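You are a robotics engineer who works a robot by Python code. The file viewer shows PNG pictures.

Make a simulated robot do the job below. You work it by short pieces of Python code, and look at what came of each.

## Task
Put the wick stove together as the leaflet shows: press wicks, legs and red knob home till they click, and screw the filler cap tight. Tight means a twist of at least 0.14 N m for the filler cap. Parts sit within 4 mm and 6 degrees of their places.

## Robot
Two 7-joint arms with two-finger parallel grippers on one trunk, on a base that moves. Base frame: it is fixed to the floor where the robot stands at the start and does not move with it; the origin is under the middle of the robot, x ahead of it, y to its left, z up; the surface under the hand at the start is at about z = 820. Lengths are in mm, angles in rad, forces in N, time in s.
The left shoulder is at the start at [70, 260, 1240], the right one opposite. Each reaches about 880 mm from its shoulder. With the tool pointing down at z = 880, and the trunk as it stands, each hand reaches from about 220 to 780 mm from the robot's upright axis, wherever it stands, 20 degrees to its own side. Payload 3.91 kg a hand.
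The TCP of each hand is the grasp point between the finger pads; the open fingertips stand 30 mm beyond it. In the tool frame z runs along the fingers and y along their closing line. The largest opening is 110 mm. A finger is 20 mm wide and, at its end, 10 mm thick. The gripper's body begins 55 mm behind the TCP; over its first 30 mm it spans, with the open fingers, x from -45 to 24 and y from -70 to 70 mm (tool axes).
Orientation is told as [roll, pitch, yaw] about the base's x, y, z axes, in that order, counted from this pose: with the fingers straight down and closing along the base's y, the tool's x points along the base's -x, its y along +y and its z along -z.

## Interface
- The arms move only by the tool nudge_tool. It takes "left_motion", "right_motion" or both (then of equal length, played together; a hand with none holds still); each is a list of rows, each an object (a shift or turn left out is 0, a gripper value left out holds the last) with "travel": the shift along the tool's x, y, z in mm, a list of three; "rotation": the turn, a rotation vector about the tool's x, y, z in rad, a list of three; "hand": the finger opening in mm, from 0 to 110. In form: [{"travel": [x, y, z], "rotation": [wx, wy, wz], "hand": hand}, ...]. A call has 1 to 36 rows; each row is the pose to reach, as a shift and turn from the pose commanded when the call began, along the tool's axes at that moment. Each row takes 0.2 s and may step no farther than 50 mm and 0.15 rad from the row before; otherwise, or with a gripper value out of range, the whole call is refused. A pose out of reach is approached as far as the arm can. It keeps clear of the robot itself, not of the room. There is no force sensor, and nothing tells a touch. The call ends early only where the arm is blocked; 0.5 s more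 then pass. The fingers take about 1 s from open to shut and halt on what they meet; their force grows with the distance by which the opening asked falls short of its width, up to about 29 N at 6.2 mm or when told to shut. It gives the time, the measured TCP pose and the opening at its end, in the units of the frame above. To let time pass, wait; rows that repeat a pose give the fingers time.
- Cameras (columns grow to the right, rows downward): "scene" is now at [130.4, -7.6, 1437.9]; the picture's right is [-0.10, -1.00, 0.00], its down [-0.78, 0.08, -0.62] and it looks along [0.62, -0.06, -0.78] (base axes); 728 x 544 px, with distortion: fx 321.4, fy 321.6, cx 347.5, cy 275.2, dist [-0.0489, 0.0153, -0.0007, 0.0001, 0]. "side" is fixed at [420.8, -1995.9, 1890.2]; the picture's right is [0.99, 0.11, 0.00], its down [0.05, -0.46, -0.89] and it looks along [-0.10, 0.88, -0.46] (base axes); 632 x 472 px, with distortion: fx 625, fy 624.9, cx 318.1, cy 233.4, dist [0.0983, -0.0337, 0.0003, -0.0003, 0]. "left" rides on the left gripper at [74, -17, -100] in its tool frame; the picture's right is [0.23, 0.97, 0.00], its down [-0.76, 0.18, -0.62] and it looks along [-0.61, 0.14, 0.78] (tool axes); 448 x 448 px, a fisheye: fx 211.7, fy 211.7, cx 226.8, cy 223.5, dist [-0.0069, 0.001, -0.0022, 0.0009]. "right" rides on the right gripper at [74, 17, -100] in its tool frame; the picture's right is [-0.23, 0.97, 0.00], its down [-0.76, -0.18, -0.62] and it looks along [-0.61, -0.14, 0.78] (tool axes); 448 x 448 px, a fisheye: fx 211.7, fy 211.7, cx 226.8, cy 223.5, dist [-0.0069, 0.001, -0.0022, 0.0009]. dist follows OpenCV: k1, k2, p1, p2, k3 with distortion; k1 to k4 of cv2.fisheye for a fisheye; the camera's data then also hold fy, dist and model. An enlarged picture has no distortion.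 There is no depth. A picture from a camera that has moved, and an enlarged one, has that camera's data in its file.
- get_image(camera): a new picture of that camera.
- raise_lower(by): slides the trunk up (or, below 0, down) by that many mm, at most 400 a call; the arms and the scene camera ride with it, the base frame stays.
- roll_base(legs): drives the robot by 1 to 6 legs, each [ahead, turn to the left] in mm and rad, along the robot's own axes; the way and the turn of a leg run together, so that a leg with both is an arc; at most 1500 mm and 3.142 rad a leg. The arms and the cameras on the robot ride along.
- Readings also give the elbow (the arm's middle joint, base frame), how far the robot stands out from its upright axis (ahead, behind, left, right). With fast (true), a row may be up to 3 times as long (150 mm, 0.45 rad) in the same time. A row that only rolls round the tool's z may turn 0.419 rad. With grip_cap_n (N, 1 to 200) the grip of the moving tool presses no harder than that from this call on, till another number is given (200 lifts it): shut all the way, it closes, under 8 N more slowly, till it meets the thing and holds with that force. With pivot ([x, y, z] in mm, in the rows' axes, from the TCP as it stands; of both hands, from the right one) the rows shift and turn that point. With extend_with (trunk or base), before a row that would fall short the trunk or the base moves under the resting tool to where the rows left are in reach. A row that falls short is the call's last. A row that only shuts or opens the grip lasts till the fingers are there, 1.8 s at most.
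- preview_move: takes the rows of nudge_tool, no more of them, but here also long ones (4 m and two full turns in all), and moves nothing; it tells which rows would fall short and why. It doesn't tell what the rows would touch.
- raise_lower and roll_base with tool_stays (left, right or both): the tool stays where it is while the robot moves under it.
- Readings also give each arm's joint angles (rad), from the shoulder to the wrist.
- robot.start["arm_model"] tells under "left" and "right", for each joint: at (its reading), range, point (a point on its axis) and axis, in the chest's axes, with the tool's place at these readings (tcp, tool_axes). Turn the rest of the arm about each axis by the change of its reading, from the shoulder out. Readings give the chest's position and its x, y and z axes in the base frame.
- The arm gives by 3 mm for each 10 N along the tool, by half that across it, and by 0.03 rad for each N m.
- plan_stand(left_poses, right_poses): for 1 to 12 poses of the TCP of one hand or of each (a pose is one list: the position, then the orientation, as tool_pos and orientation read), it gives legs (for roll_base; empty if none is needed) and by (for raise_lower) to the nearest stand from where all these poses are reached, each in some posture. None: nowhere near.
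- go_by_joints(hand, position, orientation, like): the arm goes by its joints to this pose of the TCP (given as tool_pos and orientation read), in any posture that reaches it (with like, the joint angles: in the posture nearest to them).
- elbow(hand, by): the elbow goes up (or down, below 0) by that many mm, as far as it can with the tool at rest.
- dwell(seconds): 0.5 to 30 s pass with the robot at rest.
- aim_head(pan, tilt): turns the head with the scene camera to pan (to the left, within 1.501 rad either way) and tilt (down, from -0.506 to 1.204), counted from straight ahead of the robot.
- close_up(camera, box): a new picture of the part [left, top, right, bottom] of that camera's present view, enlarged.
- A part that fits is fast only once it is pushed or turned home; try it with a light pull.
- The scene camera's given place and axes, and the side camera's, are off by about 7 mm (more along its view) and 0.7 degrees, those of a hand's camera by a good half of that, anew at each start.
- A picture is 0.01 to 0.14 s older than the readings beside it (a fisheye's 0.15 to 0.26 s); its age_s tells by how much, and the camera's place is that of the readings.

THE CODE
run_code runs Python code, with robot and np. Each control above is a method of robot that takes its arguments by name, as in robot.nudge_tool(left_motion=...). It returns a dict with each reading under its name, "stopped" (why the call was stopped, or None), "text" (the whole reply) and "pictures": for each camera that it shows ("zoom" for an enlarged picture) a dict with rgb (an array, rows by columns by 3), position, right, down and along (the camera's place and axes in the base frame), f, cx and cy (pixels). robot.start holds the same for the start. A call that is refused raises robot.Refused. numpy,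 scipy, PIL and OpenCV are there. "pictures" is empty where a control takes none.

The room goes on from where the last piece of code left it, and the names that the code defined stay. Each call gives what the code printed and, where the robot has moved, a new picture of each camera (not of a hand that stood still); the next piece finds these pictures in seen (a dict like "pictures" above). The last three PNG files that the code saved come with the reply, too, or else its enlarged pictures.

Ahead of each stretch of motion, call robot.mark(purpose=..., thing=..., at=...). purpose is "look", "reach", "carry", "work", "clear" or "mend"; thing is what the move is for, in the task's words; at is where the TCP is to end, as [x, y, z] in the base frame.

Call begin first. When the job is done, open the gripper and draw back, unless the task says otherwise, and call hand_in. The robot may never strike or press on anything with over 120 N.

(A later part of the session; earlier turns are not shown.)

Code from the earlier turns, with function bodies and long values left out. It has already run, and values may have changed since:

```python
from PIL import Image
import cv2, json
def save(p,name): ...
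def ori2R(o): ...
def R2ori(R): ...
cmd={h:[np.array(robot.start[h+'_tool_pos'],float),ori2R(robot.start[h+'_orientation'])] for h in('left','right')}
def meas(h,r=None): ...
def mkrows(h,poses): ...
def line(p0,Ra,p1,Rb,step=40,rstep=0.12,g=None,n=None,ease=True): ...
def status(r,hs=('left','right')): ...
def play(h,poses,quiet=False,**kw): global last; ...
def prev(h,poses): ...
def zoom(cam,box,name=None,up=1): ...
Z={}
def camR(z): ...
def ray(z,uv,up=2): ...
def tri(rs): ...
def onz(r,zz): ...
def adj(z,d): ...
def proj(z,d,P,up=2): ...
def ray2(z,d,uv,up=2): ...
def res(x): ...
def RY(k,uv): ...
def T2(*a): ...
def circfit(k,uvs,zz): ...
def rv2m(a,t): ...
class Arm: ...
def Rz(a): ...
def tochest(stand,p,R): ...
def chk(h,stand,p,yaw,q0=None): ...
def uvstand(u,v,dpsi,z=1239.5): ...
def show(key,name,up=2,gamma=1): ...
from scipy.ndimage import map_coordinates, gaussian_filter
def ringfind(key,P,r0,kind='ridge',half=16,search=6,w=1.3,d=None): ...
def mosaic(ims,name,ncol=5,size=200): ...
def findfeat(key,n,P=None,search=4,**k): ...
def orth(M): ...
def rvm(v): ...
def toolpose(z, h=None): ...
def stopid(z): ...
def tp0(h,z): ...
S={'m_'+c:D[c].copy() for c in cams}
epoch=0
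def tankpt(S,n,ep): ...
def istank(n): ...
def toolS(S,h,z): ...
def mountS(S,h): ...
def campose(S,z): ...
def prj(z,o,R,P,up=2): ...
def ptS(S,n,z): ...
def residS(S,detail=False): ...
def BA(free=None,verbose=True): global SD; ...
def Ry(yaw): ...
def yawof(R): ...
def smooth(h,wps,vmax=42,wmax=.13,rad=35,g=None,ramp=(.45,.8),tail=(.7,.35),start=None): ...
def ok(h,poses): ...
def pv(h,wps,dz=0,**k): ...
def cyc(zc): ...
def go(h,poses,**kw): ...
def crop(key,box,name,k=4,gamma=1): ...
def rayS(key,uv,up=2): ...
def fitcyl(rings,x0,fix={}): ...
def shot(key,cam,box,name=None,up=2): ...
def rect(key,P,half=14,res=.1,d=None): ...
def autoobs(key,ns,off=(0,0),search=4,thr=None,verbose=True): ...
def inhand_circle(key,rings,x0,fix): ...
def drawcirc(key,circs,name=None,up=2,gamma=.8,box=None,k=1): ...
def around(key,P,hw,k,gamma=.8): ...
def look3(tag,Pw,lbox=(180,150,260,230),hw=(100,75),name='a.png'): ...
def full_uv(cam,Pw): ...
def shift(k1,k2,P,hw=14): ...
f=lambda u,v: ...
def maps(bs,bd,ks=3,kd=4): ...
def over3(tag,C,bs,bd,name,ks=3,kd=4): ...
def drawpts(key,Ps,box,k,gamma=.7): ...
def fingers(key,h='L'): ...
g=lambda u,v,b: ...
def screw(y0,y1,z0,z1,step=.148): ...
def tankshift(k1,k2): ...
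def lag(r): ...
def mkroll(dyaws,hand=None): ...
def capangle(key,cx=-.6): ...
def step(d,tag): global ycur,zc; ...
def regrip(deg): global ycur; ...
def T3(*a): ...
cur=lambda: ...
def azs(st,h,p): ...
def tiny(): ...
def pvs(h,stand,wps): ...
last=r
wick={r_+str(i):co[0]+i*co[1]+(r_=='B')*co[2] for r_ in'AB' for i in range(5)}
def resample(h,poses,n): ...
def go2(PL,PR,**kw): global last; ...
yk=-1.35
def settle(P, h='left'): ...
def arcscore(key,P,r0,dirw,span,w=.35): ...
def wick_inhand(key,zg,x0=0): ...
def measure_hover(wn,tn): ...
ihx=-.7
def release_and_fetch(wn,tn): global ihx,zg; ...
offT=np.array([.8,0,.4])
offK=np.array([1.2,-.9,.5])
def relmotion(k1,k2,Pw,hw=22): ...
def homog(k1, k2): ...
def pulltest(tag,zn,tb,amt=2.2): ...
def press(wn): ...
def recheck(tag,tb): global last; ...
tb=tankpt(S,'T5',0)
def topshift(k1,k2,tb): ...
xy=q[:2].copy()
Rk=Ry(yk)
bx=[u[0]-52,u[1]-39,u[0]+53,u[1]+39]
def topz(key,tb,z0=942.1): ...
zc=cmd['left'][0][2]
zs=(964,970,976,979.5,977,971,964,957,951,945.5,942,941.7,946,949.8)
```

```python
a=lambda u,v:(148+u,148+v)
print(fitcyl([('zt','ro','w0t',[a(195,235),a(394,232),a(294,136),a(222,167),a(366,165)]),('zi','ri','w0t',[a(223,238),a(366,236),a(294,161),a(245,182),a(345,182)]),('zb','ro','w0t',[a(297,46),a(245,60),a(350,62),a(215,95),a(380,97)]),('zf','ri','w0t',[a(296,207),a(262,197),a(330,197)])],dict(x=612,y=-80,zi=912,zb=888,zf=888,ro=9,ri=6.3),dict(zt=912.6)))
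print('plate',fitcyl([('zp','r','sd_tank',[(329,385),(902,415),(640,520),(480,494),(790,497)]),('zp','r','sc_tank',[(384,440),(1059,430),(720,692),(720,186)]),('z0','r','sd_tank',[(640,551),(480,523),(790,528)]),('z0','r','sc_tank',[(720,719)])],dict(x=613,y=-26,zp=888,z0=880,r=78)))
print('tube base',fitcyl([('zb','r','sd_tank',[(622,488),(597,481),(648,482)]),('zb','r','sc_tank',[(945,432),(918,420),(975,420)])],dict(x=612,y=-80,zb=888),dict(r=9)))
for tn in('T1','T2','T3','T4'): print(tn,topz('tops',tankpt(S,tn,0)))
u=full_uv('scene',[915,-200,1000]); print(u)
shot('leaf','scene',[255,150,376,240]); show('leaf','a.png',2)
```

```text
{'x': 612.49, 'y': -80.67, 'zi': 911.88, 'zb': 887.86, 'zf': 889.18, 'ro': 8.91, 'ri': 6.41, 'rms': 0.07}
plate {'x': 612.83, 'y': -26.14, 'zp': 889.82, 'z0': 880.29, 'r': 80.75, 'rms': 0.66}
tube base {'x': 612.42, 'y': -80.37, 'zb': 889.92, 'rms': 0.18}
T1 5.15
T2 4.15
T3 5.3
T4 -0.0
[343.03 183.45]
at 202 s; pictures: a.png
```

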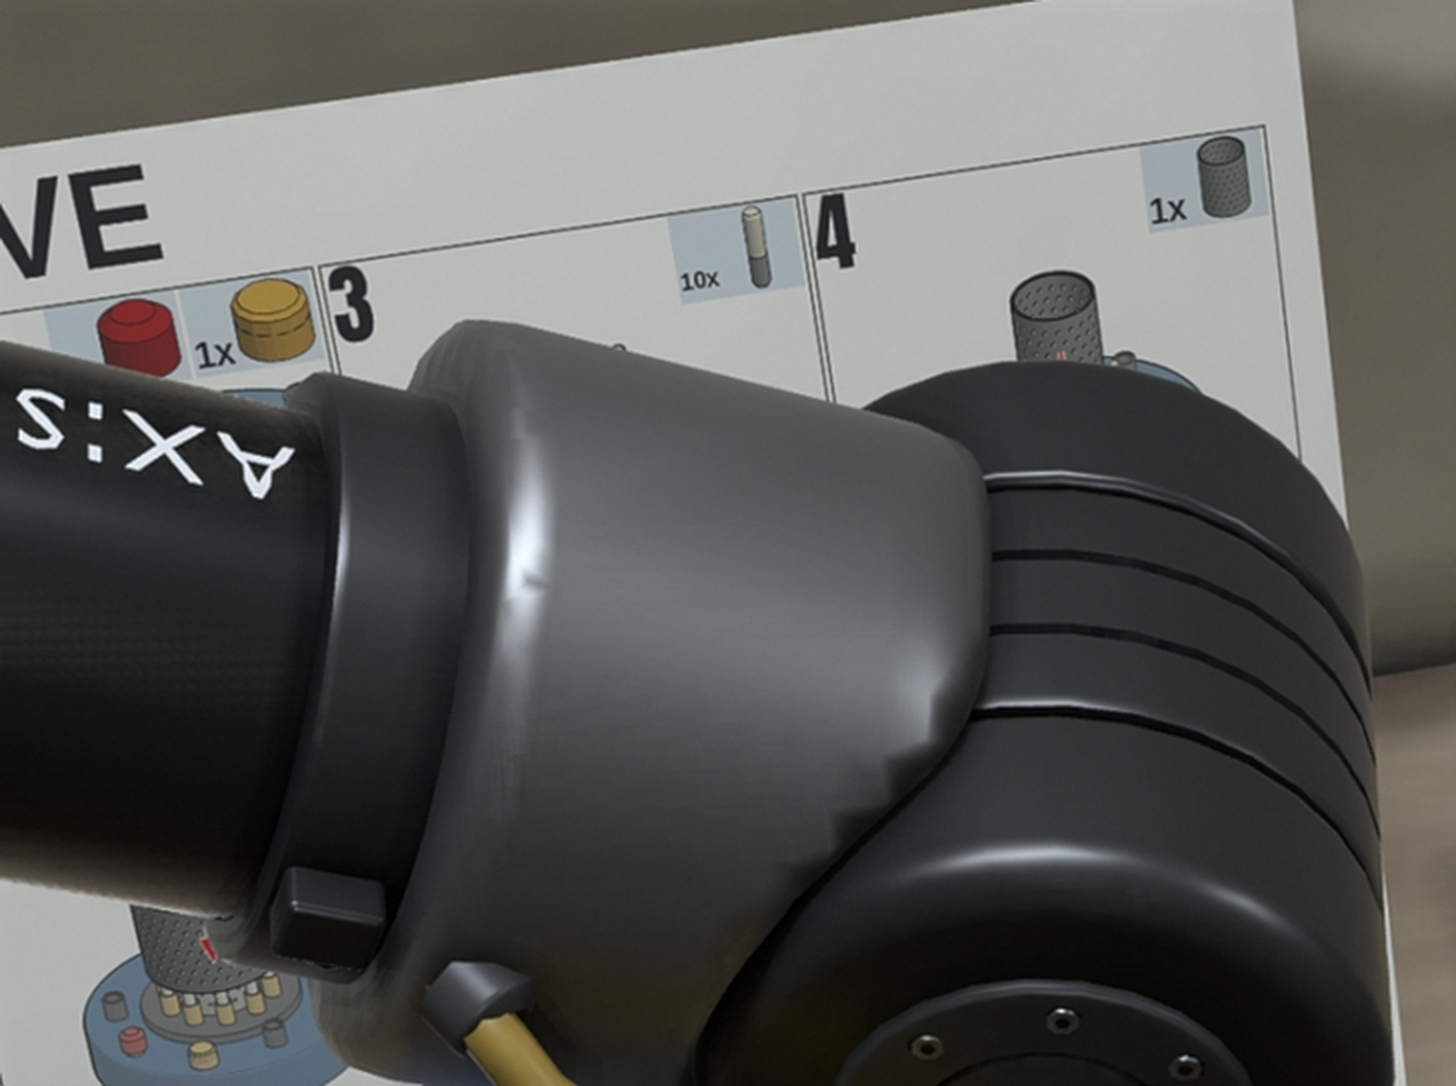

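```python
robot.mark(purpose='mend',thing='wick',at=[xy[0],xy[1],951])
go('left',[(np.r_[xy,954],Rk,None),(np.r_[xy,951],Rk,None),(np.r_[xy,951],Rk,17)],quiet=True)
shot('j0sd','side',bx); shot('j0','left',(182,150,262,230)); print('standing free: top',topz('j0sd',tb),last['left_tool_pos'])
go('left',[(np.r_[xy,951],Rk,0)],quiet=True,grip_cap_n=200)
zs=(955,964,973,979,977,971,964,957,952,948,945,943.3,943.2)
r=go('left',[(np.r_[xy,zz],Rk,0) for zz in zs]); shot('j1sd','side',bx); shot('j1','left',(182,150,262,230)); print('pressed: top',topz('j1sd',tb))
r=go('left',[(np.r_[xy,946.5],Rk,0),(np.r_[xy,949.3],Rk,0),(np.r_[xy,949.3],Rk,17)]); shot('j2sd','side',bx); print('released: top',topz('j2sd',tb))
robot.mark(purpose='work',thing='wick',at=[xy[0],xy[1],957])
r=go('left',[(np.r_[xy,949.3],Rk,0)],grip_cap_n=1); shot('j3sd','side',bx); print('weak grip: top',topz('j3sd',tb))
r=go('left',[(np.r_[xy,zz],Rk,0) for zz in (949.5,951,953,955,956,956.1)]); shot('j4sd','side',bx); shot('j4','left',(182,150,262,230)); print('after pull: top',topz('j4sd',tb))
Image.fromarray(np.hstack([np.array(around(k,tb+[0,0,18],75,3))[:,60:400] for k in('j0sd','j1sd','j2sd','j4sd')])).save('a.png')
```

```text
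standing free: top 1.1 [560.5, -39.9, 950.4]
left pos [560.9, -39.5, 949.9] ori [0.004, 0.001, -1.341] grip 10.6 cmd [558.9 -39.6 943.2] [ 0.    0.   -1.35] q [1.6, -0.136, -2.011, 1.525, -1.133, 0.047, 2.232] elb [611.6, 165.5, 1316.7]
clock 206.6 stopped None chest [135.0, 143.3, 1316.6]
pressed: top -0.0
left pos [559.3, -39.4, 949.5] ori [0.004, 0.001, -1.343] grip 16.5 cmd [558.9 -39.6 949.3] [ 0.    0.   -1.35] q [1.6, -0.136, -2.009, 1.531, -1.134, 0.044, 2.236] elb [611.6, 165.5, 1316.7]
clock 207.7 stopped None chest [136.1, 142.1, 1317.3]
released: top -0.0
left pos [561.1, -39.2, 949.2] ori [0.004, 0.001, -1.341] grip 11.4 cmd [558.9 -39.6 949.3] [ 0.    0.   -1.35] q [1.6, -0.134, -2.009, 1.532, -1.134, 0.044, 2.236] elb [612.8, 167.9, 1313.9]
clock 208.5 stopped None chest [136.6, 141.8, 1317.3]
weak grip: top 0.05
left pos [559.7, -39.5, 955.8] ori [0.004, 0.003, -1.341] grip 11.5 cmd [558.9 -39.6 956.1] [ 0.    0.   -1.35] q [1.613, -0.133, -1.998, 1.539, -1.145, 0.052, 2.241] elb [613.7, 169.4, 1320.4]
clock 209.9 stopped None chest [136.1, 141.9, 1317.3]
after pull: top 6.35
j0sd box (np.int64(555), np.int64(378), np.int64(705), np.int64(528)) k 3
j1sd box (np.int64(555), np.int64(378), np.int64(705), np.int64(528)) k 3
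j2sd box (np.int64(555), np.int64(378), np.int64(705), np.int64(528)) k 3
j4sd box (np.int64(555), np.int64(378), np.int64(705), np.int64(528)) k 3
at 210 s; pictures: scene, side, a.png
```

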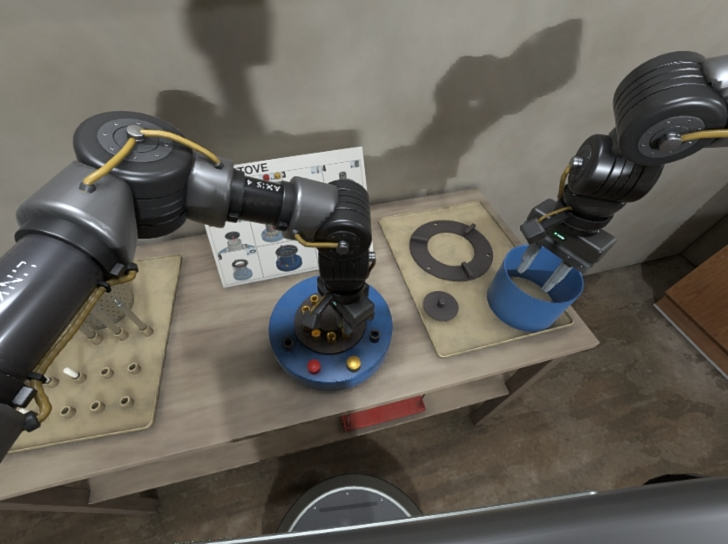

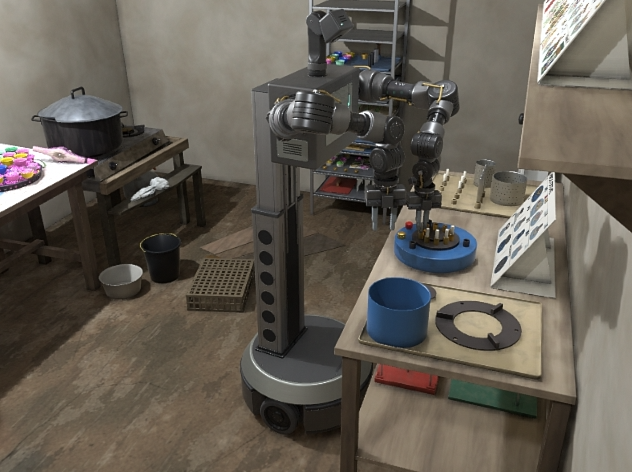

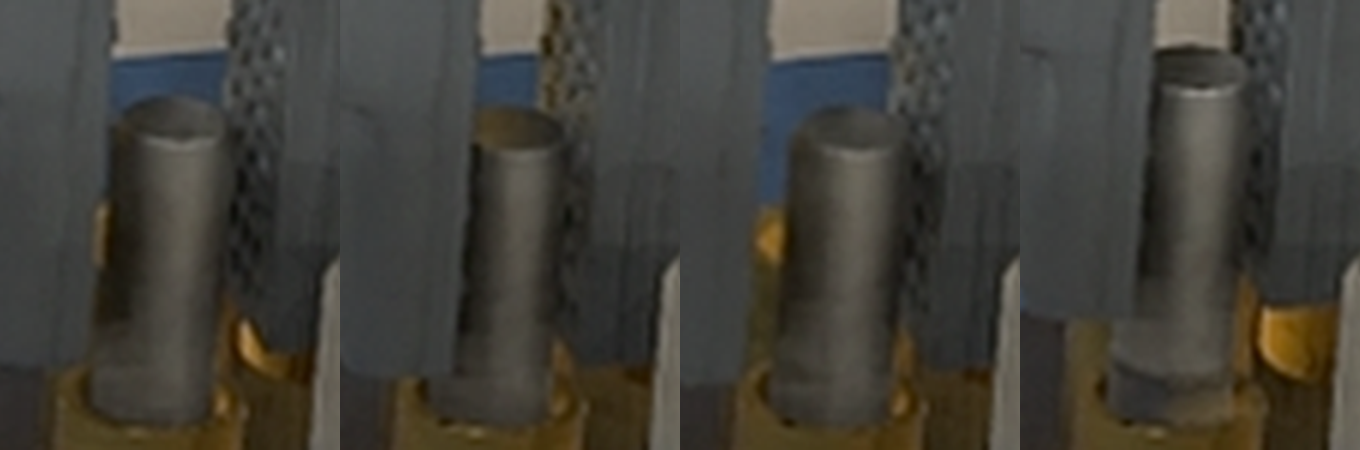

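```python
robot.mark(purpose='mend',thing='wick',at=[xy[0],xy[1],949.5])
r=go('left',[(np.r_[xy,zz],Rk,0) for zz in (956,954.5,952,949.5,947,945.3,945.2,947,948.6)]+[(np.r_[xy,948.6],Rk,20)],grip_cap_n=200)
shot('l0sd','side',bx); print('released: top',topz('l0sd',tb))
robot.mark(purpose='clear',thing='wick',at=[xy[0],xy[1],1000])
P=settle(smooth('left',[(np.r_[xy,1000],yk),([575,15,1005],yk)],rad=22,ramp=(.3,.6),tail=(.6,.3)))
r=go('left',P)
u=full_uv('side',[612,-40,925]); bxall=[u[0]-52,u[1]-39,u[0]+53,u[1]+39]; shot('m0sd','side',bxall)
C=[(*tankpt(S,n,0)[:2],942.1,4.9) for n in('T1','T2','T3','T4','T5')]
drawcirc('m0sd',[],'a.png',box=(380,330,880,620),k=3)
u=full_uv('scene',[612,-50,925]); shot('m0s','scene',[u[0]-60,u[1]-45,u[0]+61,u[1]+45]); drawcirc('m0s',C,'b.png',box=(420,330,1040,780),k=2)
```

```text
left pos [560.1, -40.4, 948.6] ori [-0.002, -0.001, -1.343] grip 19.8 cmd [558.9 -39.6 948.6] [ 0.    0.   -1.35] q [1.595, -0.129, -2.002, 1.529, -1.134, 0.042, 2.229] elb [613.8, 166.7, 1310.6]
clock 212.3 stopped None chest [136.0, 142.1, 1317.3]
released: top -0.0
left pos [575.3, 14.0, 1006.5] ori [0.0, -0.003, -1.341] grip 19.8 cmd [ 575.   15. 1005.] [ 0.    0.   -1.35] q [1.721, 0.04, -1.946, 1.778, -1.176, 0.072, 2.29] elb [639.4, 223.7, 1358.1]
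clock 213.7 stopped None chest [135.0, 140.8, 1312.0]
at 214 s; pictures: scene, left, side, a.png, b.png
```

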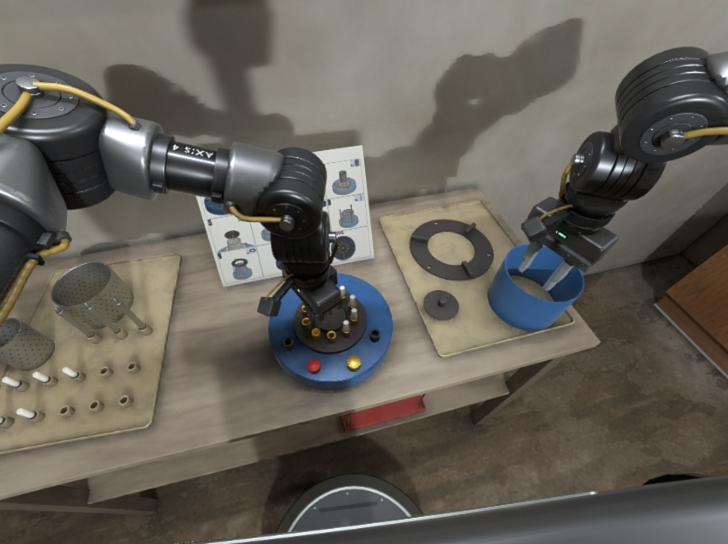

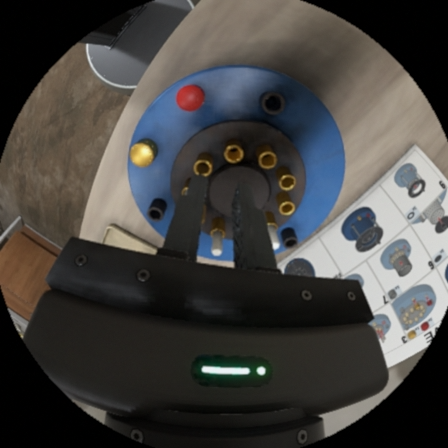

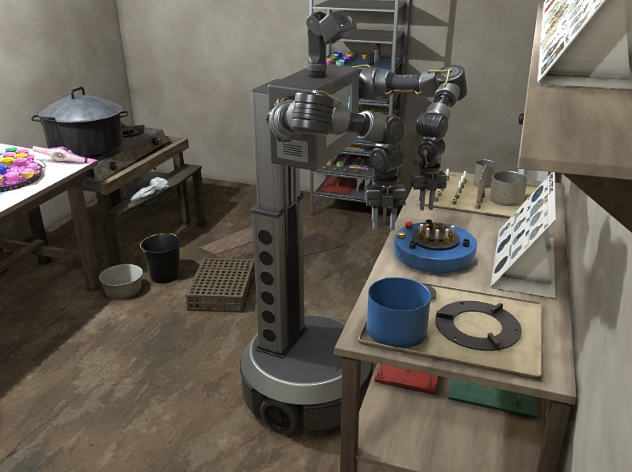

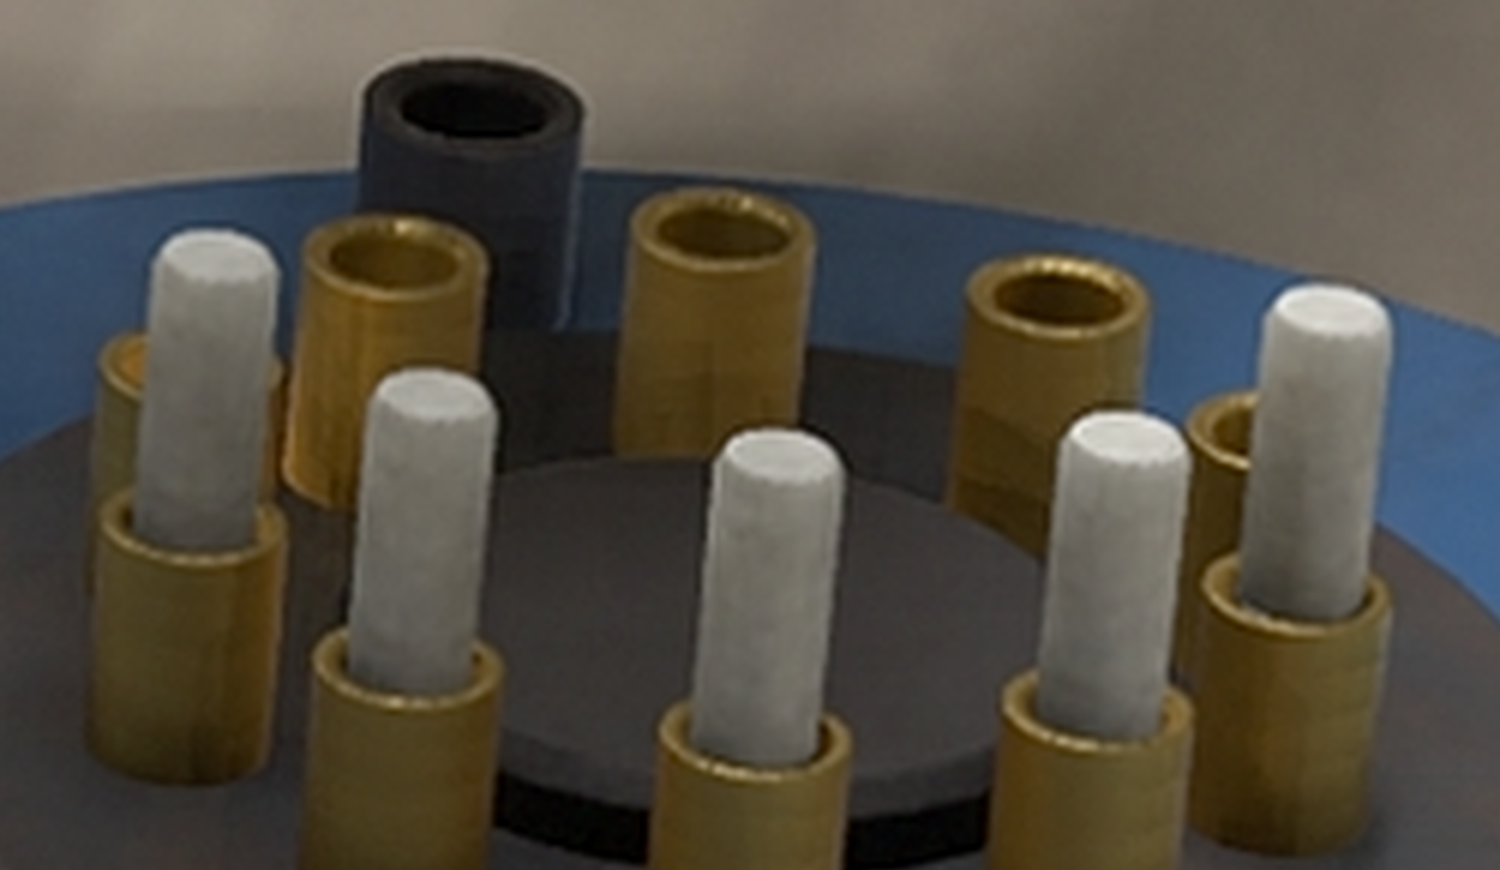

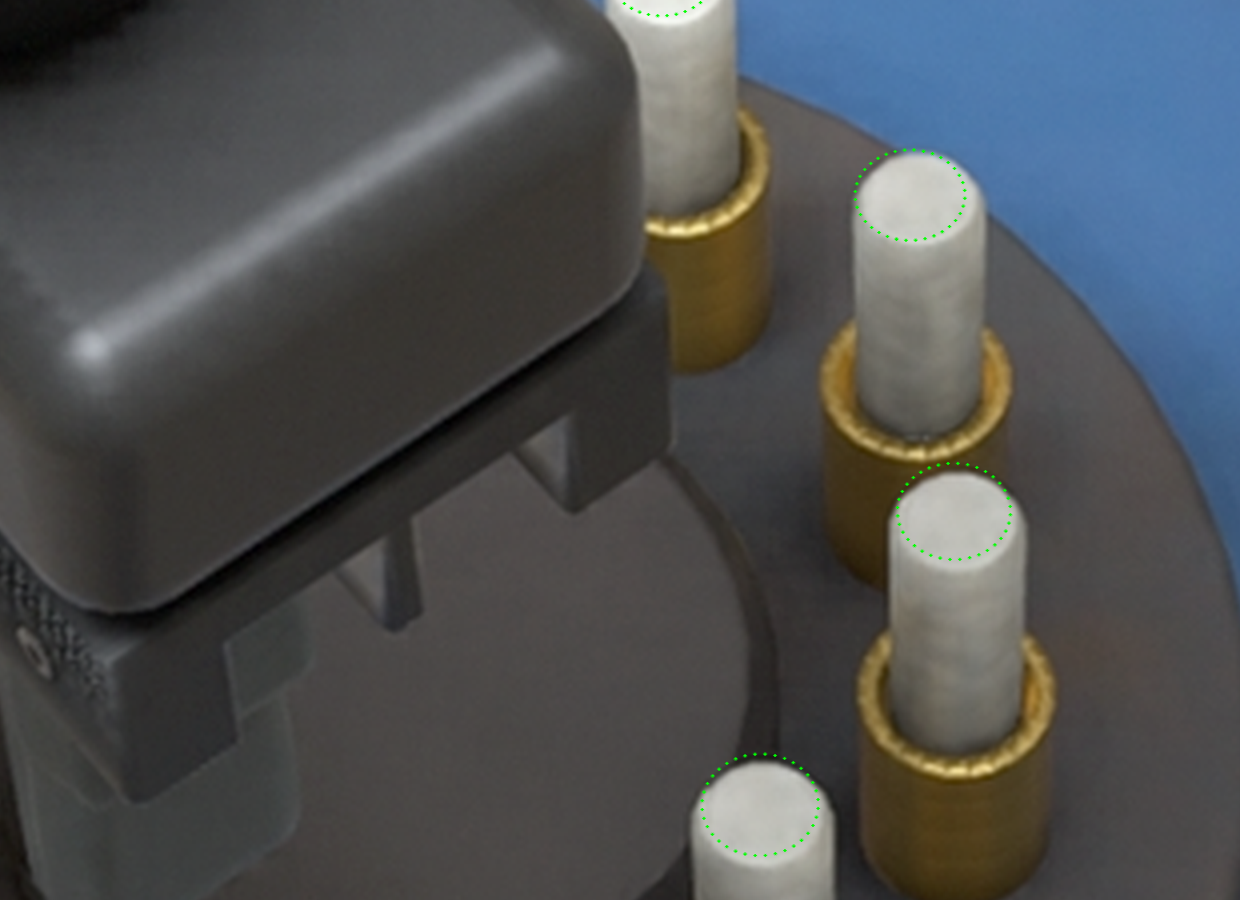

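```python
print(zg,ihx,offK,offT,epoch)
for t in range(10): print(t,tankpt(S,'T%d'%t,0))
print(wick)
```

```text
886.4255830649458 -1.0971483026449913 [ 1.2 -0.9  0.5] [0.8 0.  0.4] 0
0 [664.97 -10.65 913.28]
1 [664.24 -44.03 913.28]
2 [644.02 -70.62 913.28]
3 [612.04 -80.24 913.28]
4 [580.51 -69.23 913.28]
5 [561.48 -41.79 913.28]
6 [562.21  -8.4  913.28]
7 [582.43  18.18 913.28]
8 [614.41  27.8  913.28]
9 [645.93  16.79 913.28]
{'A0': array([644.13, 431.72, 877.28]), 'A1': array([659.32, 489.67, 877.27]), 'A2': array([674.51, 547.61, 877.26]), 'A3': array([689.7 , 605.56, 877.25]), 'A4': array([704.89, 663.51, 877.24]), 'B0': array([716.3 , 412.54, 877.26]), 'B1': array([731.49, 470.49, 877.26]), 'B2': array([746.68, 528.43, 877.25]), 'B3': array([761.87, 586.38, 877.24]), 'B4': array([777.06, 644.32, 877.23])}
at 214 s; pictures: none, as the robot has not moved
```

```python
shot('n0sd','side',bxall)
c=np.array([613,-45,915.])
u=full_uv('scene',c); shot('n0s','scene',[u[0]-60,u[1]-45,u[0]+61,u[1]+45])
u=full_uv('left',c); print(u); shot('n0l','left',[u[0]-80,u[1]-80,u[0]+80,u[1]+80])
around('n0sd',np.array([613,-60,920.]),140,4).save('a.png')
show('n0s','b.png',2,.8); show('n0l','c.png',2,.8)
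for t in (1,2,3,4,5): print(t,topz('n0sd',tankpt(S,'T%d'%t,0)))
```

```text
[228.87 217.25]
n0sd box (np.int64(495), np.int64(381), np.int64(775), np.int64(661)) k 4
1 5.05
2 4.05
3 5.25
4 4.35
5 4.3
at 214 s; pictures: a.png, b.png, c.png
```

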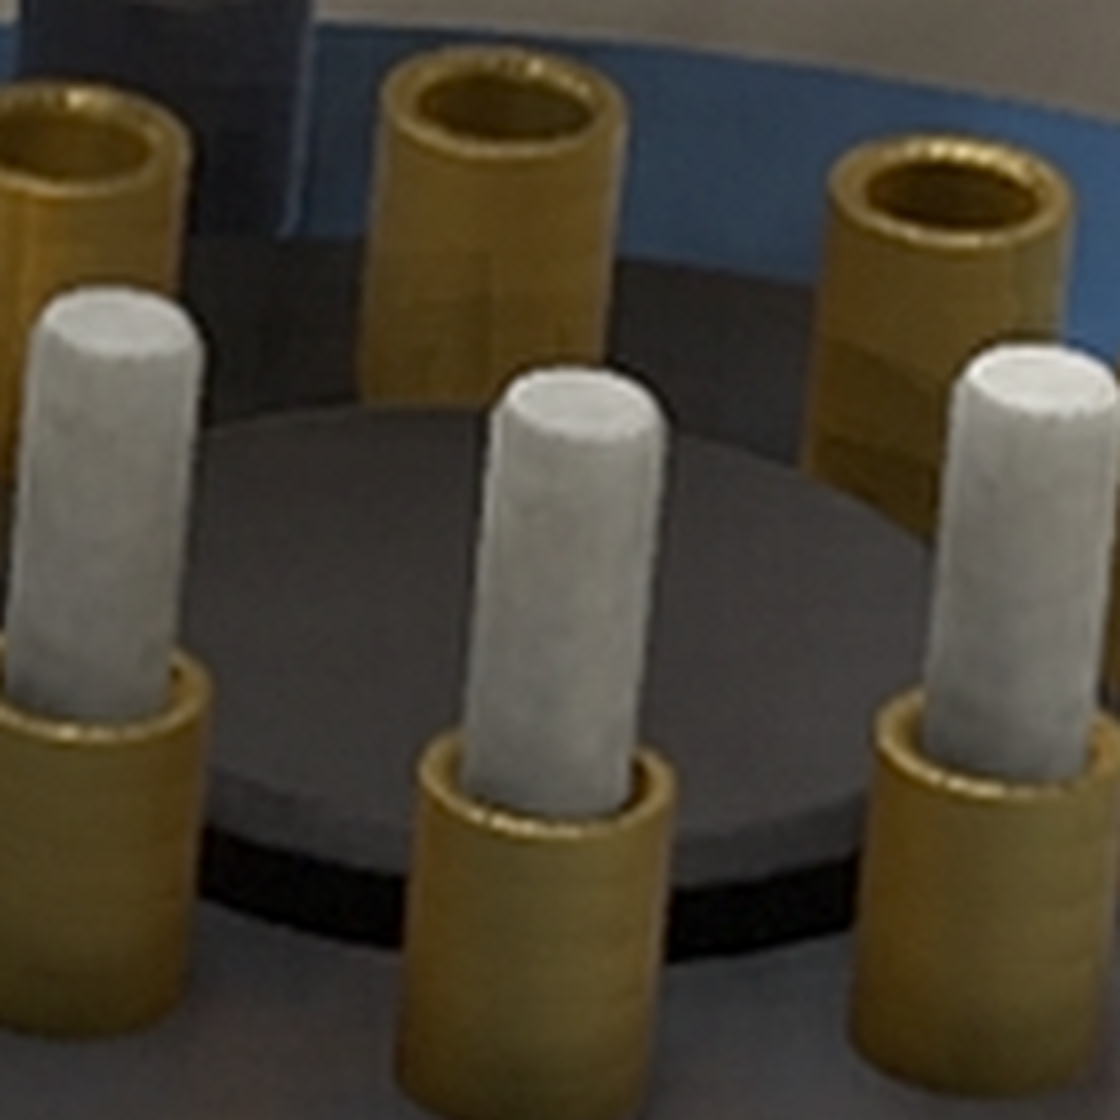

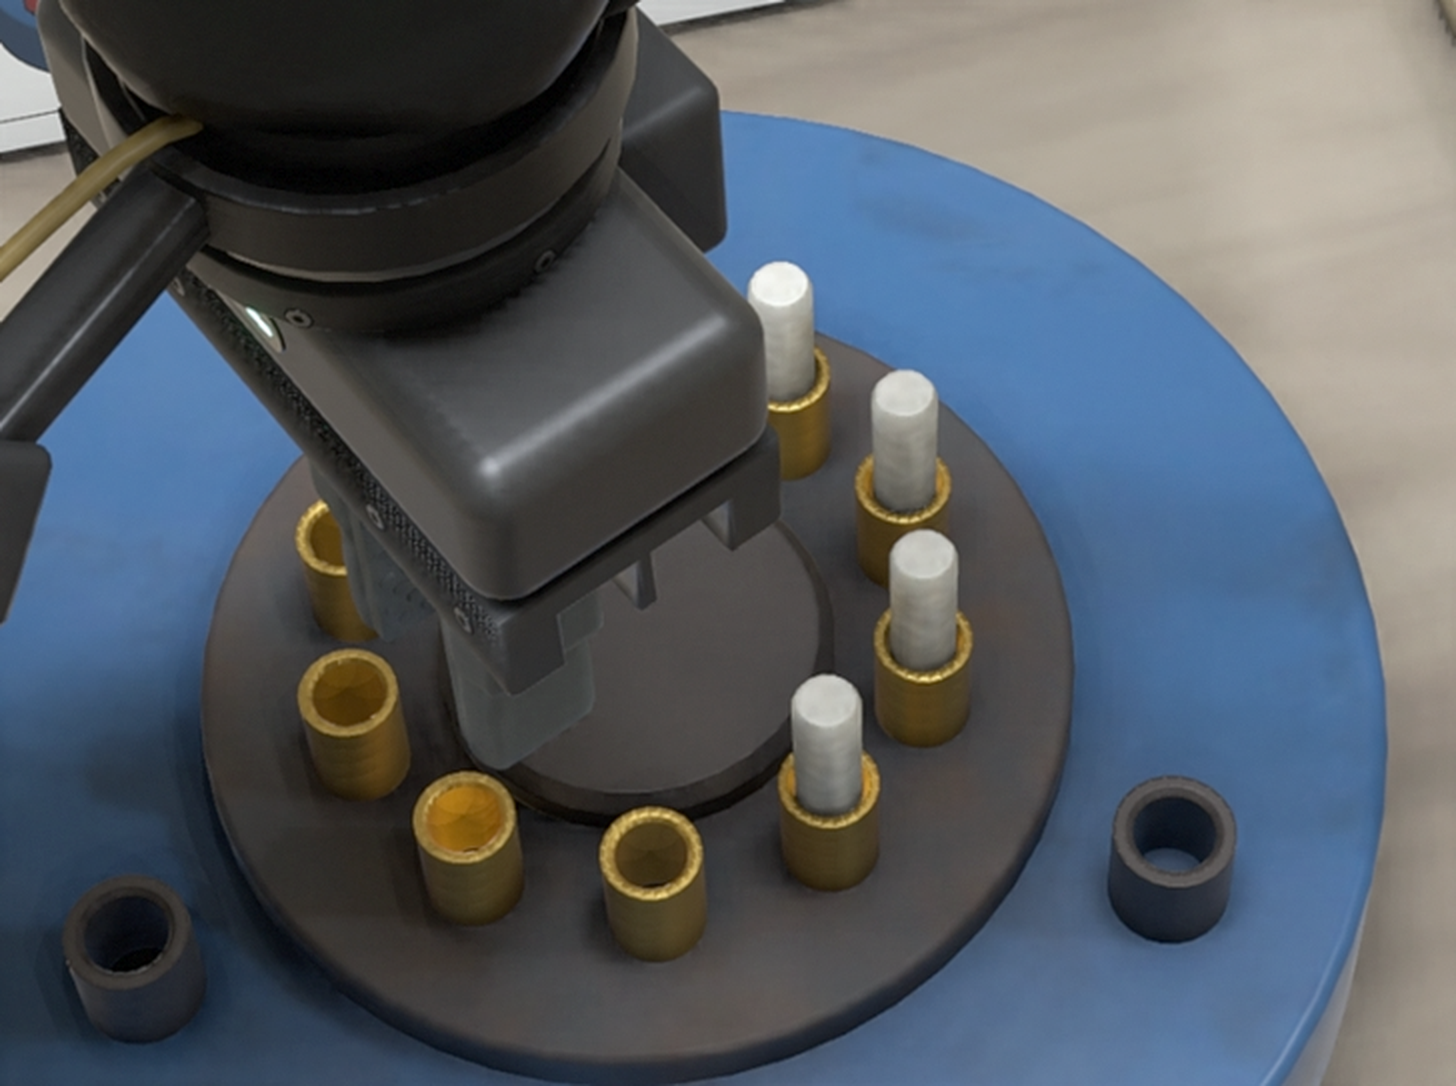

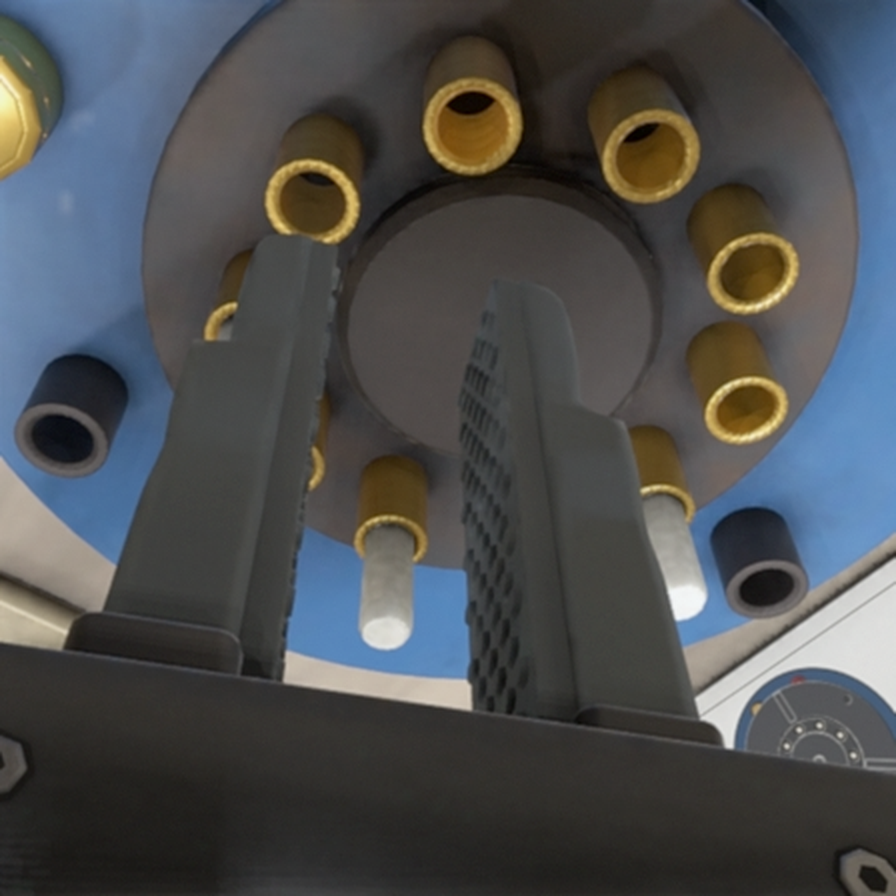

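```python
for k,z in Z.items():
    print(k,z.get('cam'),np.round(z['position'],0),round(z['f']),z.get('t'),end=' | ')
print(list(Z['n0sd'].keys()))
print(tankpt(S,'sp',0))
tiny()
```

```text
| c7s scene [ 256.  256. 1517.] 1918 None | c7sd side [  421. -1996.  1890.] 3784 None | c8 left [ 535.   38. 1016.] 1120 None | c8s scene [ 256.  255. 1520.] 1918 None | c8sd side [  421. -1996.  1890.] 3784 None | c9_0 left [ 557.   19. 1016.] 1120 None | c9sd_0 side [  421. -1996.  1890.] 3784 None | c9_1 left [ 570.   -9. 1016.] 1120 None | c9sd_1 side [  421. -1996.  1890.] 3784 None | c9_2 left [ 572.  -42. 1015.] 1120 None | c9sd_2 side [  421. -1996.  1890.] 3784 None | c9 left [ 572.  -42. 1015.] 1120 None | c9s scene [ 256.  256. 1519.] 1918 None | c9sd side [  421. -1996.  1890.] 3784 None | c9_3 left [ 558.  -72. 1015.] 1120 None | c9sd_3 side [  421. -1996.  1890.] 3784 None | c9_4 left [ 535.  -94. 1015.] 1120 None | c9sd_4 side [  421. -1996.  1890.] 3784 None | c9_5 left [ 505. -102. 1016.] 1120 None | c9sd_5 side [  421. -1996.  1890.] 3784 None | c9_6 left [ 474.  -98. 1015.] 1120 None | c9sd_6 side [  421. -1996.  1890.] 3784 None | c9_7 left [ 446.  -84. 1014.] 1120 None | c9sd_7 side [  421. -1996.  1890.] 3784 None | c9_8 left [ 428.  -58. 1015.] 1120 None | c9sd_8 side [  421. -1996.  1890.] 3784 None | c9_9 left [ 421.  -28. 1014.] 1120 None | c9sd_9 side [  421. -1996.  1890.] 3784 None | c10 left [ 421.  -28. 1014.] 1120 None | c10s scene [ 256.  256. 1516.] 1918 None | c10sd side [  421. -1996.  1890.] 3784 None | c11 left [ 430.    6. 1015.] 1120 None | c11sd side [  421. -1996.  1890.] 3784 None | c11s scene [ 256.  256. 1516.] 1918 None | c12_0 left [ 571.  -16. 1014.] 1120 None | c12_0sd side [  421. -1996.  1890.] 3784 None | c12_1 left [ 570.  -47.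 1012.] 1120 None | c12_1sd side [  421. -1996.  1890.] 3784 None | c12_2 left [ 554.  -76. 1014.] 1120 None | c12_2sd side [  421. -1996.  1890.] 3784 None | c12_3 left [ 528.  -96. 1014.] 1120 None | c12_3sd side [  421. -1996.  1890.] 3784 None | c12_4 left [ 495. -101. 1013.] 1120 None | c12_4sd side [  421. -1996.  1890.] 3784 None | c12_5 left [ 464.  -94. 1013.] 1120 None | c12_5sd side [  421. -1996.  1890.] 3784 None | c12_6 left [ 437.  -73. 1012.] 1120 None | c12_6sd side [  421. -1996.  1890.] 3784 None | c12_7 left [ 424.  -44. 1013.] 1120 None | c12_7sd side [  421. -1996.  1890.] 3784 None | c12_8 left [ 423.  -11. 1012.] 1120 None | c12_8sd side [  421. -1996.  1890.] 3784 None | c12 left [ 423.  -11. 1012.] 1120 None | c12s scene [ 257.  255. 1515.] 1918 None | c12sd side [  421. -1996.  1890.] 3784 None | c13 left [ 432.    9. 1013.] 1120 None | c13sd side [  421. -1996.  1890.] 3784 None | c14_0 left [ 540.  -88. 1012.] 1120 None | c14_0sd side [  421. -1996.  1890.] 3784 None | c14_1 left [ 510. -102. 1012.] 1120 None | c14_1sd side [  421. -1996.  1890.] 3784 None | c14_2 left [ 478.  -99. 1012.] 1120 None | c14_2sd side [  421. -1996.  1890.] 3784 None | c14_3 left [ 448.  -83. 1012.] 1120 None | c14_3sd side [  421. -1996.  1890.] 3784 None | c14_4 left [ 429.  -59. 1011.] 1120 None | c14_4sd side [  421. -1996.  1890.] 3784 None | c14_5 left [ 422.  -27. 1012.] 1120 None | c14_5sd side [  421. -1996.  1890.] 3784 None | c14_6 left [ 429.    5. 1012.] 1120 None | c14_6sd side [  421. -1996.  1890.] 3784 None | c14 left [ 429.    5. 1012.] 1120 None | c14s scene [ 257.  255. 1516.] 1918 None | c14sd side [  421. -1996.  1890.] 3784 None | c15_0 left [ 524.   44. 1013.] 1120 None | c15_0sd side [  421. -1996.  1890.] 3784 None | c15_1 left [ 552.   24.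 1013.] 1120 None | c15_1sd side [  421. -1996.  1890.] 3784 None | c15_2 left [ 568.   -3. 1012.] 1120 None | c15_2sd side [  421. -1996.  1890.] 3784 None | c15 left [ 568.   -3. 1012.] 1120 None | c15s scene [ 256.  255. 1518.] 1918 None | c15sd side [  421. -1996.  1890.] 3784 None | s1rt scene [ 256.  255. 1518.] 1282 None | c16 left [ 509.   47. 1111.] 1120 None | c16s scene [ 255.  256. 1515.] 1920 None | c16sd side [  421. -1996.  1890.] 3784 None | c16t left [ 509.   47. 1111.] 388 None | c16u left [ 509.   47. 1111.] 498 None | c16st scene [ 255.  256. 1515.] 1523 None | s2_tank scene [ 256.   91. 1515.] 1572 None | s2l left [ 586.   79. 1111.] 603 None | s2r right [ 435. -137. 1287.] 527 None | s2w scene [ 256.   91. 1515.] 1455 None | rf1 right [ 435. -137. 1287.] 1063 None | rf2 right [ 435. -137. 1287.] 914 None | w0h left [ 611.  499. 1015.] 1087 None | w0o left [ 611.  499. 1015.] 530 None | w0g left [612. 501. 986.] 1122 None | w0t left [ 580.  -12. 1098.] 1072 None | w0ts scene [ 256.   91. 1516.] 1925 None | w0tsd side [  421. -1996.  1890.] 3789 None | w0tt left [ 580.  -12. 1098.] 367 None | w0p left [ 578.  -12. 1050.] 1122 None | w0ps scene [ 254.   92. 1517.] 1925 None | w0psd side [  421. -1996.  1890.] 3789 None | w0q left [ 578.  -12. 1050.] 1122 None | w0qsd side [  421. -1996.  1890.] 3789 None | B0g left [683. 482. 987.] 1122 None | B0h left [ 612.   -5. 1100.] 981 None | B0p left [ 611.   -1. 1051.] 1122 None | B0q left [ 611.   -2. 1051.] 1122 None | A1g left [625. 560. 987.] 1122 None | A1h left [ 548.    1. 1099.] 981 None | A1p left [ 547.   -0. 1051.] 1122 None | A1q left [ 547.    1. 1051.] 1122 None | A1c left [ 547.    1. 1051.] 1122 None | A1cs scene [ 256.   91. 1513.] 1924 None | A1csd side [  421. -1996.  1890.] 3789 None | A1r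 left [ 547.    0. 1055.] 1122 None | A1d left [ 547.    0. 1055.] 1122 None | A1ds scene [ 257.   90. 1513.] 1924 None | A1dsd side [  421. -1996.  1890.] 3789 None | A1bp left [ 547.    1. 1050.] 1122 None | A1bpsd side [  421. -1996.  1890.] 3789 None | A1bq left [ 547.    0. 1052.] 1122 None | A1bqsd side [  421. -1996.  1890.] 3789 None | B1g left [698. 539. 988.] 1122 None | B1h left [ 631.   26. 1101.] 981 None | B1p left [ 631.   25. 1051.] 1122 None | B1psd side [  421. -1996.  1890.] 3793 None | B1q left [ 633.   24. 1051.] 1122 None | B1qsd side [  421. -1996.  1890.] 3793 None | A2g left [641. 617. 987.] 1122 None | A2h left [ 529.   26. 1099.] 981 None | A2p left [ 528.   28. 1051.] 1122 None | A2psd side [  421. -1996.  1890.] 3789 None | A2q left [ 528.   27. 1052.] 1122 None | A2qsd side [  421. -1996.  1890.] 3789 None | A2r left [ 528.   27. 1052.] 1122 None | A2rsd side [  421. -1996.  1890.] 3789 None | tops side [  421. -1996.  1890.] 3789 None | e0sd side [  421. -1996.  1890.] 3789 None | e0 left [ 528.   28. 1050.] 1122 None | e1sd side [  421. -1996.  1890.] 3789 None | e1 left [ 528.   28. 1050.] 1122 None | e2sd side [  421. -1996.  1890.] 3789 None | e2 left [ 528.   27. 1052.] 1122 None | f0sd side [  421. -1996.  1890.] 3789 None | f0 left [ 528.   27. 1052.] 1122 None | f1sd side [  421. -1996.  1890.] 3789 None | f1 left [ 528.   27. 1052.] 1122 None | f2sd side [  421. -1996.  1890.] 3789 None | f2 left [ 528.   27. 1052.] 1122 None | g0sd side [  421. -1996.  1890.] 3789 None | g1sd side [  421. -1996.  1890.] 3789 None | g2sd side [  421. -1996.  1890.] 3789 None | g3sd side [  421. -1996.  1890.] 3789 None | g4sd side [  421. -1996.  1890.] 3789 None | g5sd side [  421. -1996.  1890.] 3789 None | h0sd side [  421. -1996.  1890.] 3789 None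 | h0 left [ 529.   28. 1063.] 1122 None | i0sd side [  421. -1996.  1890.] 3789 None | i0 left [ 528.   28. 1050.] 1122 None | i1sd side [  421. -1996.  1890.] 3789 None | i1 left [ 529.   29. 1058.] 1122 None | leaf scene [ 256.   90. 1516.] 1915 None | j0sd side [  421. -1996.  1890.] 3789 None | j0 left [ 526.   29. 1051.] 1122 None | j1sd side [  421. -1996.  1890.] 3789 None | j1 left [ 528.   28. 1050.] 1122 None | j2sd side [  421. -1996.  1890.] 3789 None | j3sd side [  421. -1996.  1890.] 3789 None | j4sd side [  421. -1996.  1890.] 3789 None | j4 left [ 528.   28. 1057.] 1122 None | l0sd side [  421. -1996.  1890.] 3789 None | m0sd side [  421. -1996.  1890.] 3793 None | m0s scene [ 256.   90. 1511.] 1924 None | n0sd side [  421. -1996.  1890.] 3793 None | n0s scene [ 256.   90. 1511.] 1924 None | n0l left [ 543.   83. 1106.] 529 None | ['position', 'right', 'down', 'along', 'f', 'cx', 'cy', 'age_s', 'rgb', 'cam', 'read', 'epoch', '_R']
[522.65  47.66 895.96]
at 214 s; pictures: t.png
```

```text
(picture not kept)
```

```python
ks=list(Z.keys()); i=ks.index('c7s')
print([(k,Z[k]['cam'][0:2],int(Z[k]['position'][2]),int(Z[k]['f'])) for k in ks[:i]])
tiny()
```

```text
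[('sc_tank', 'sc', 1438, 1511), ('sd_tank', 'si', 1890, 3788), ('r_tank', 'ri', 1202, 433), ('sc_tray', 'sc', 1438, 1250), ('sd_tray', 'si', 1890, 3800), ('l_tray', 'le', 1193, 651), ('l_tank', 'le', 1193, 204), ('sd_all', 'si', 1890, 634), ('sc_all', 'sc', 1438, 340), ('sd_cap', 'si', 1890, 3808), ('sc_rt', 'sc', 1438, 1067), ('sd_rt', 'si', 1890, 2106), ('r_rt', 'ri', 1202, 457), ('lf1', 'le', 1193, 883), ('lf2', 'le', 1193, 1021), ('sf', 'sc', 1438, 1624), ('s1_tank', 'sc', 1438, 1378), ('s1_l', 'le', 1193, 221), ('s1_r', 'ri', 1202, 213), ('k1', 'le', 1039, 714), ('k1b', 'le', 1039, 809), ('k1c', 'le', 1039, 584), ('sd_knob', 'si', 1890, 3812), ('k2', 'le', 959, 878), ('k2cap', 'le', 959, 860), ('k3', 'le', 1071, 518), ('k3s', 'sc', 1523, 1643), ('k3t', 'le', 1071, 527), ('k3sd', 'si', 1890, 3788), ('k4', 'le', 1034, 1120), ('k4s', 'sc', 1526, 1910), ('k4sd', 'si', 1890, 3788), ('k4t', 'le', 1034, 496), ('k5', 'le', 1018, 1120), ('k5s', 'sc', 1526, 1904), ('k5sd', 'si', 1890, 3787), ('k6', 'le', 1018, 1120), ('k6s', 'sc', 1525, 1905), ('k6sd', 'si', 1890, 3787), ('c1', 'le', 990, 1086), ('c1in', 'le', 990, 218), ('c1out', 'le', 990, 214), ('c1full', 'le', 990, 211), ('c1s', 'sc', 1522, 1523), ('c2', 'le', 958, 1120), ('c3', 'le', 1032, 1120), ('c3s', 'sc', 1522, 1919), ('c3sd', 'si', 1890, 3784), ('c3t', 'le', 1032, 395), ('c3b', 'le', 1032, 1120), ('c3bs', 'sc', 1522, 1918), ('c3bsd', 'si', 1890, 3784), ('c4', 'le', 1017, 1120), ('c4s', 'sc', 1522, 1918), ('c4sd', 'si', 1890, 3784), ('c5', 'le', 1018, 1120), ('c5s', 'sc', 1517, 1918), ('c5sd', 'si', 1890, 3784), ('c6', 'le', 1016, 1120), ('c6s', 'sc', 1518, 1918), ('c6sd', 'si', 1890, 3784), ('c7_0', 'le', 1015, 1120), ('c7sd_0', 'si', 1890, 3784), ('c7_1', 'le', 1015, 1120), ('c7sd_1', 'si', 1890, 3784), ('c7_2', 'le',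 1015, 1120), ('c7sd_2', 'si', 1890, 3784), ('c7', 'le', 1015, 1120)]
at 214 s; pictures: t.png
```

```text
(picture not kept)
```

```python
sp=tankpt(S,'sp',0)
u=full_uv('side',sp); shot('kn_now','side',[u[0]-52,u[1]-39,u[0]+53,u[1]+39])
u=full_uv('scene',sp); shot('kn_nows','scene',[u[0]-60,u[1]-45,u[0]+61,u[1]+45])
def plane(key,P,hw=28,z0=872,z1=928,res=.1,gamma=.7):
    z=Z[key]; pos,Rc=campose(S,z)[:2]; d=P-pos; d[2]=0; d/=np.linalg.norm(d); e=np.array([d[1],-d[0],0])
    xs=np.arange(-hw,hw,res); zs=np.arange(z1,z0,-res); X,ZZ=np.meshgrid(xs,zs)
    Q=np.array([P[0],P[1],0])+X[...,None]*e+ZZ[...,None]*[0,0,1.]
    uv=prj(z,*campose(S,z),Q.reshape(-1,3),1).reshape(*X.shape,2).astype(np.float32)
    a=cv2.remap(np.asarray(z['rgb']),uv[...,0],uv[...,1],cv2.INTER_CUBIC); return (255*(a/255.)**gamma).astype(np.uint8)
ims=[plane(k,sp,z0=860,z1=920) for k in ('k5sd','k6sd','kn_now')]
Image.fromarray(np.hstack(ims)).save('a.png')
around('kn_nows',sp,110,4).save('b.png')
for k in('k4','k5','k6'): print(k,Z[k]['read'])
```

```text
kn_nows box (np.int64(616), np.int64(428), np.int64(836), np.int64(648)) k 4
k4 {'stopped': None, 'clock': 28.0, 'left_tool_pos': [523.0, 52.1, 935.1], 'left_orientation': [-0.005, -0.002, -1.599], 'left_grip_width': 25.2, 'left_joint angles': [1.508, 0.232, -1.969, 1.822, -1.18, -0.159, 2.534], 'left_elbow': [700.3, 174.4, 1294.0], 'right_tool_pos': [283.5, -104.2, 1186.8], 'right_orientation': [-0.002, 0.0, -1.001], 'right_grip_width': 110.0, 'right_joint angles': [2.494, 0.208, -2.555, 2.14, -0.552, 0.452, -3.002], 'right_elbow': [94.4, -73.3, 1609.0], "left joints allow a turn about the tool's z of": [5.76, -0.524], 'trunk travel left (down, up)': [-835.0, 105.0], 'robot x, y, heading': [192.3, 372.1, -0.991], 'stands out': [509.0, 284.0, 385.0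, 393.0], 'chest position': [190.6, 368.4, 1327.8], 'chest axes': [[0.5479, -0.8366, -0.0002], [0.8366, 0.5479, -0.0001], [0.0002, -0.0001, 1.0]], 'head pan, tilt': [-0.098, 0.902]}
k5 {'stopped': None, 'clock': 30.1, 'left_tool_pos': [521.7, 48.9, 919.3], 'left_orientation': [0.004, -0.006, -1.601], 'left_grip_width': 25.2, 'left_joint angles': [1.475, 0.223, -1.979, 1.78, -1.166, -0.183, 2.501], 'left_elbow': [698.9, 174.5, 1279.0], 'right_tool_pos': [282.3, -102.7, 1187.3], 'right_orientation': [-0.001, -0.001, -1.001], 'right_grip_width': 110.0, 'right_joint angles': [2.492, 0.208, -2.555, 2.14, -0.552, 0.45, -3.002], 'right_elbow': [94.8, -70.7, 1609.6], "left joints allow a turn about the tool's z of": [5.585, -0.524], 'trunk travel left (down, up)': [-835.0, 105.0], 'robot x, y, heading': [192.3, 372.1, -0.991], 'stands out': [512.0, 284.0, 382.0, 394.0], 'chest position': [190.1, 370.8, 1328.3], 'chest axes': [[0.548, -0.8365, 0.0011], [0.8365, 0.548, 0.0001], [-0.0007, 0.0009, 1.0]], 'head pan, tilt': [-0.098, 0.902]}
k6 {'stopped': None, 'clock': 31.2, 'left_tool_pos': [521.8, 48.9, 919.3], 'left_orientation': [0.001, -0.003, -1.601], 'left_grip_width': 24.9, 'left_joint angles': [1.477, 0.223, -1.977, 1.789, -1.171, -0.185, 2.508], 'left_elbow': [698.9, 174.5, 1279.0], 'right_tool_pos': [282.7, -104.1, 1186.5], 'right_orientation': [-0.001, 0.002, -1.001], 'right_grip_width': 110.0, 'right_joint angles': [2.496, 0.209, -2.555, 2.14, -0.552, 0.452, -3.002], 'right_elbow': [94.2, -69.6, 1609.5], "left joints allow a turn about the tool's z of": [5.585, -0.524], 'trunk travel left (down, up)': [-835.0, 105.0], 'robot x, y, heading': [192.3, 372.1, -0.991], 'stands out': [513.0, 284.0, 382.0, 394.0], 'chest position': [190.7, 368.8, 1327.9], 'chest axes': [[0.5477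, -0.8367, -0.0009], [0.8367, 0.5477, 0.0001], [0.0004, -0.0008, 1.0]], 'head pan, tilt': [-0.098, 0.902]}
at 214 s; pictures: a.png, b.png
```

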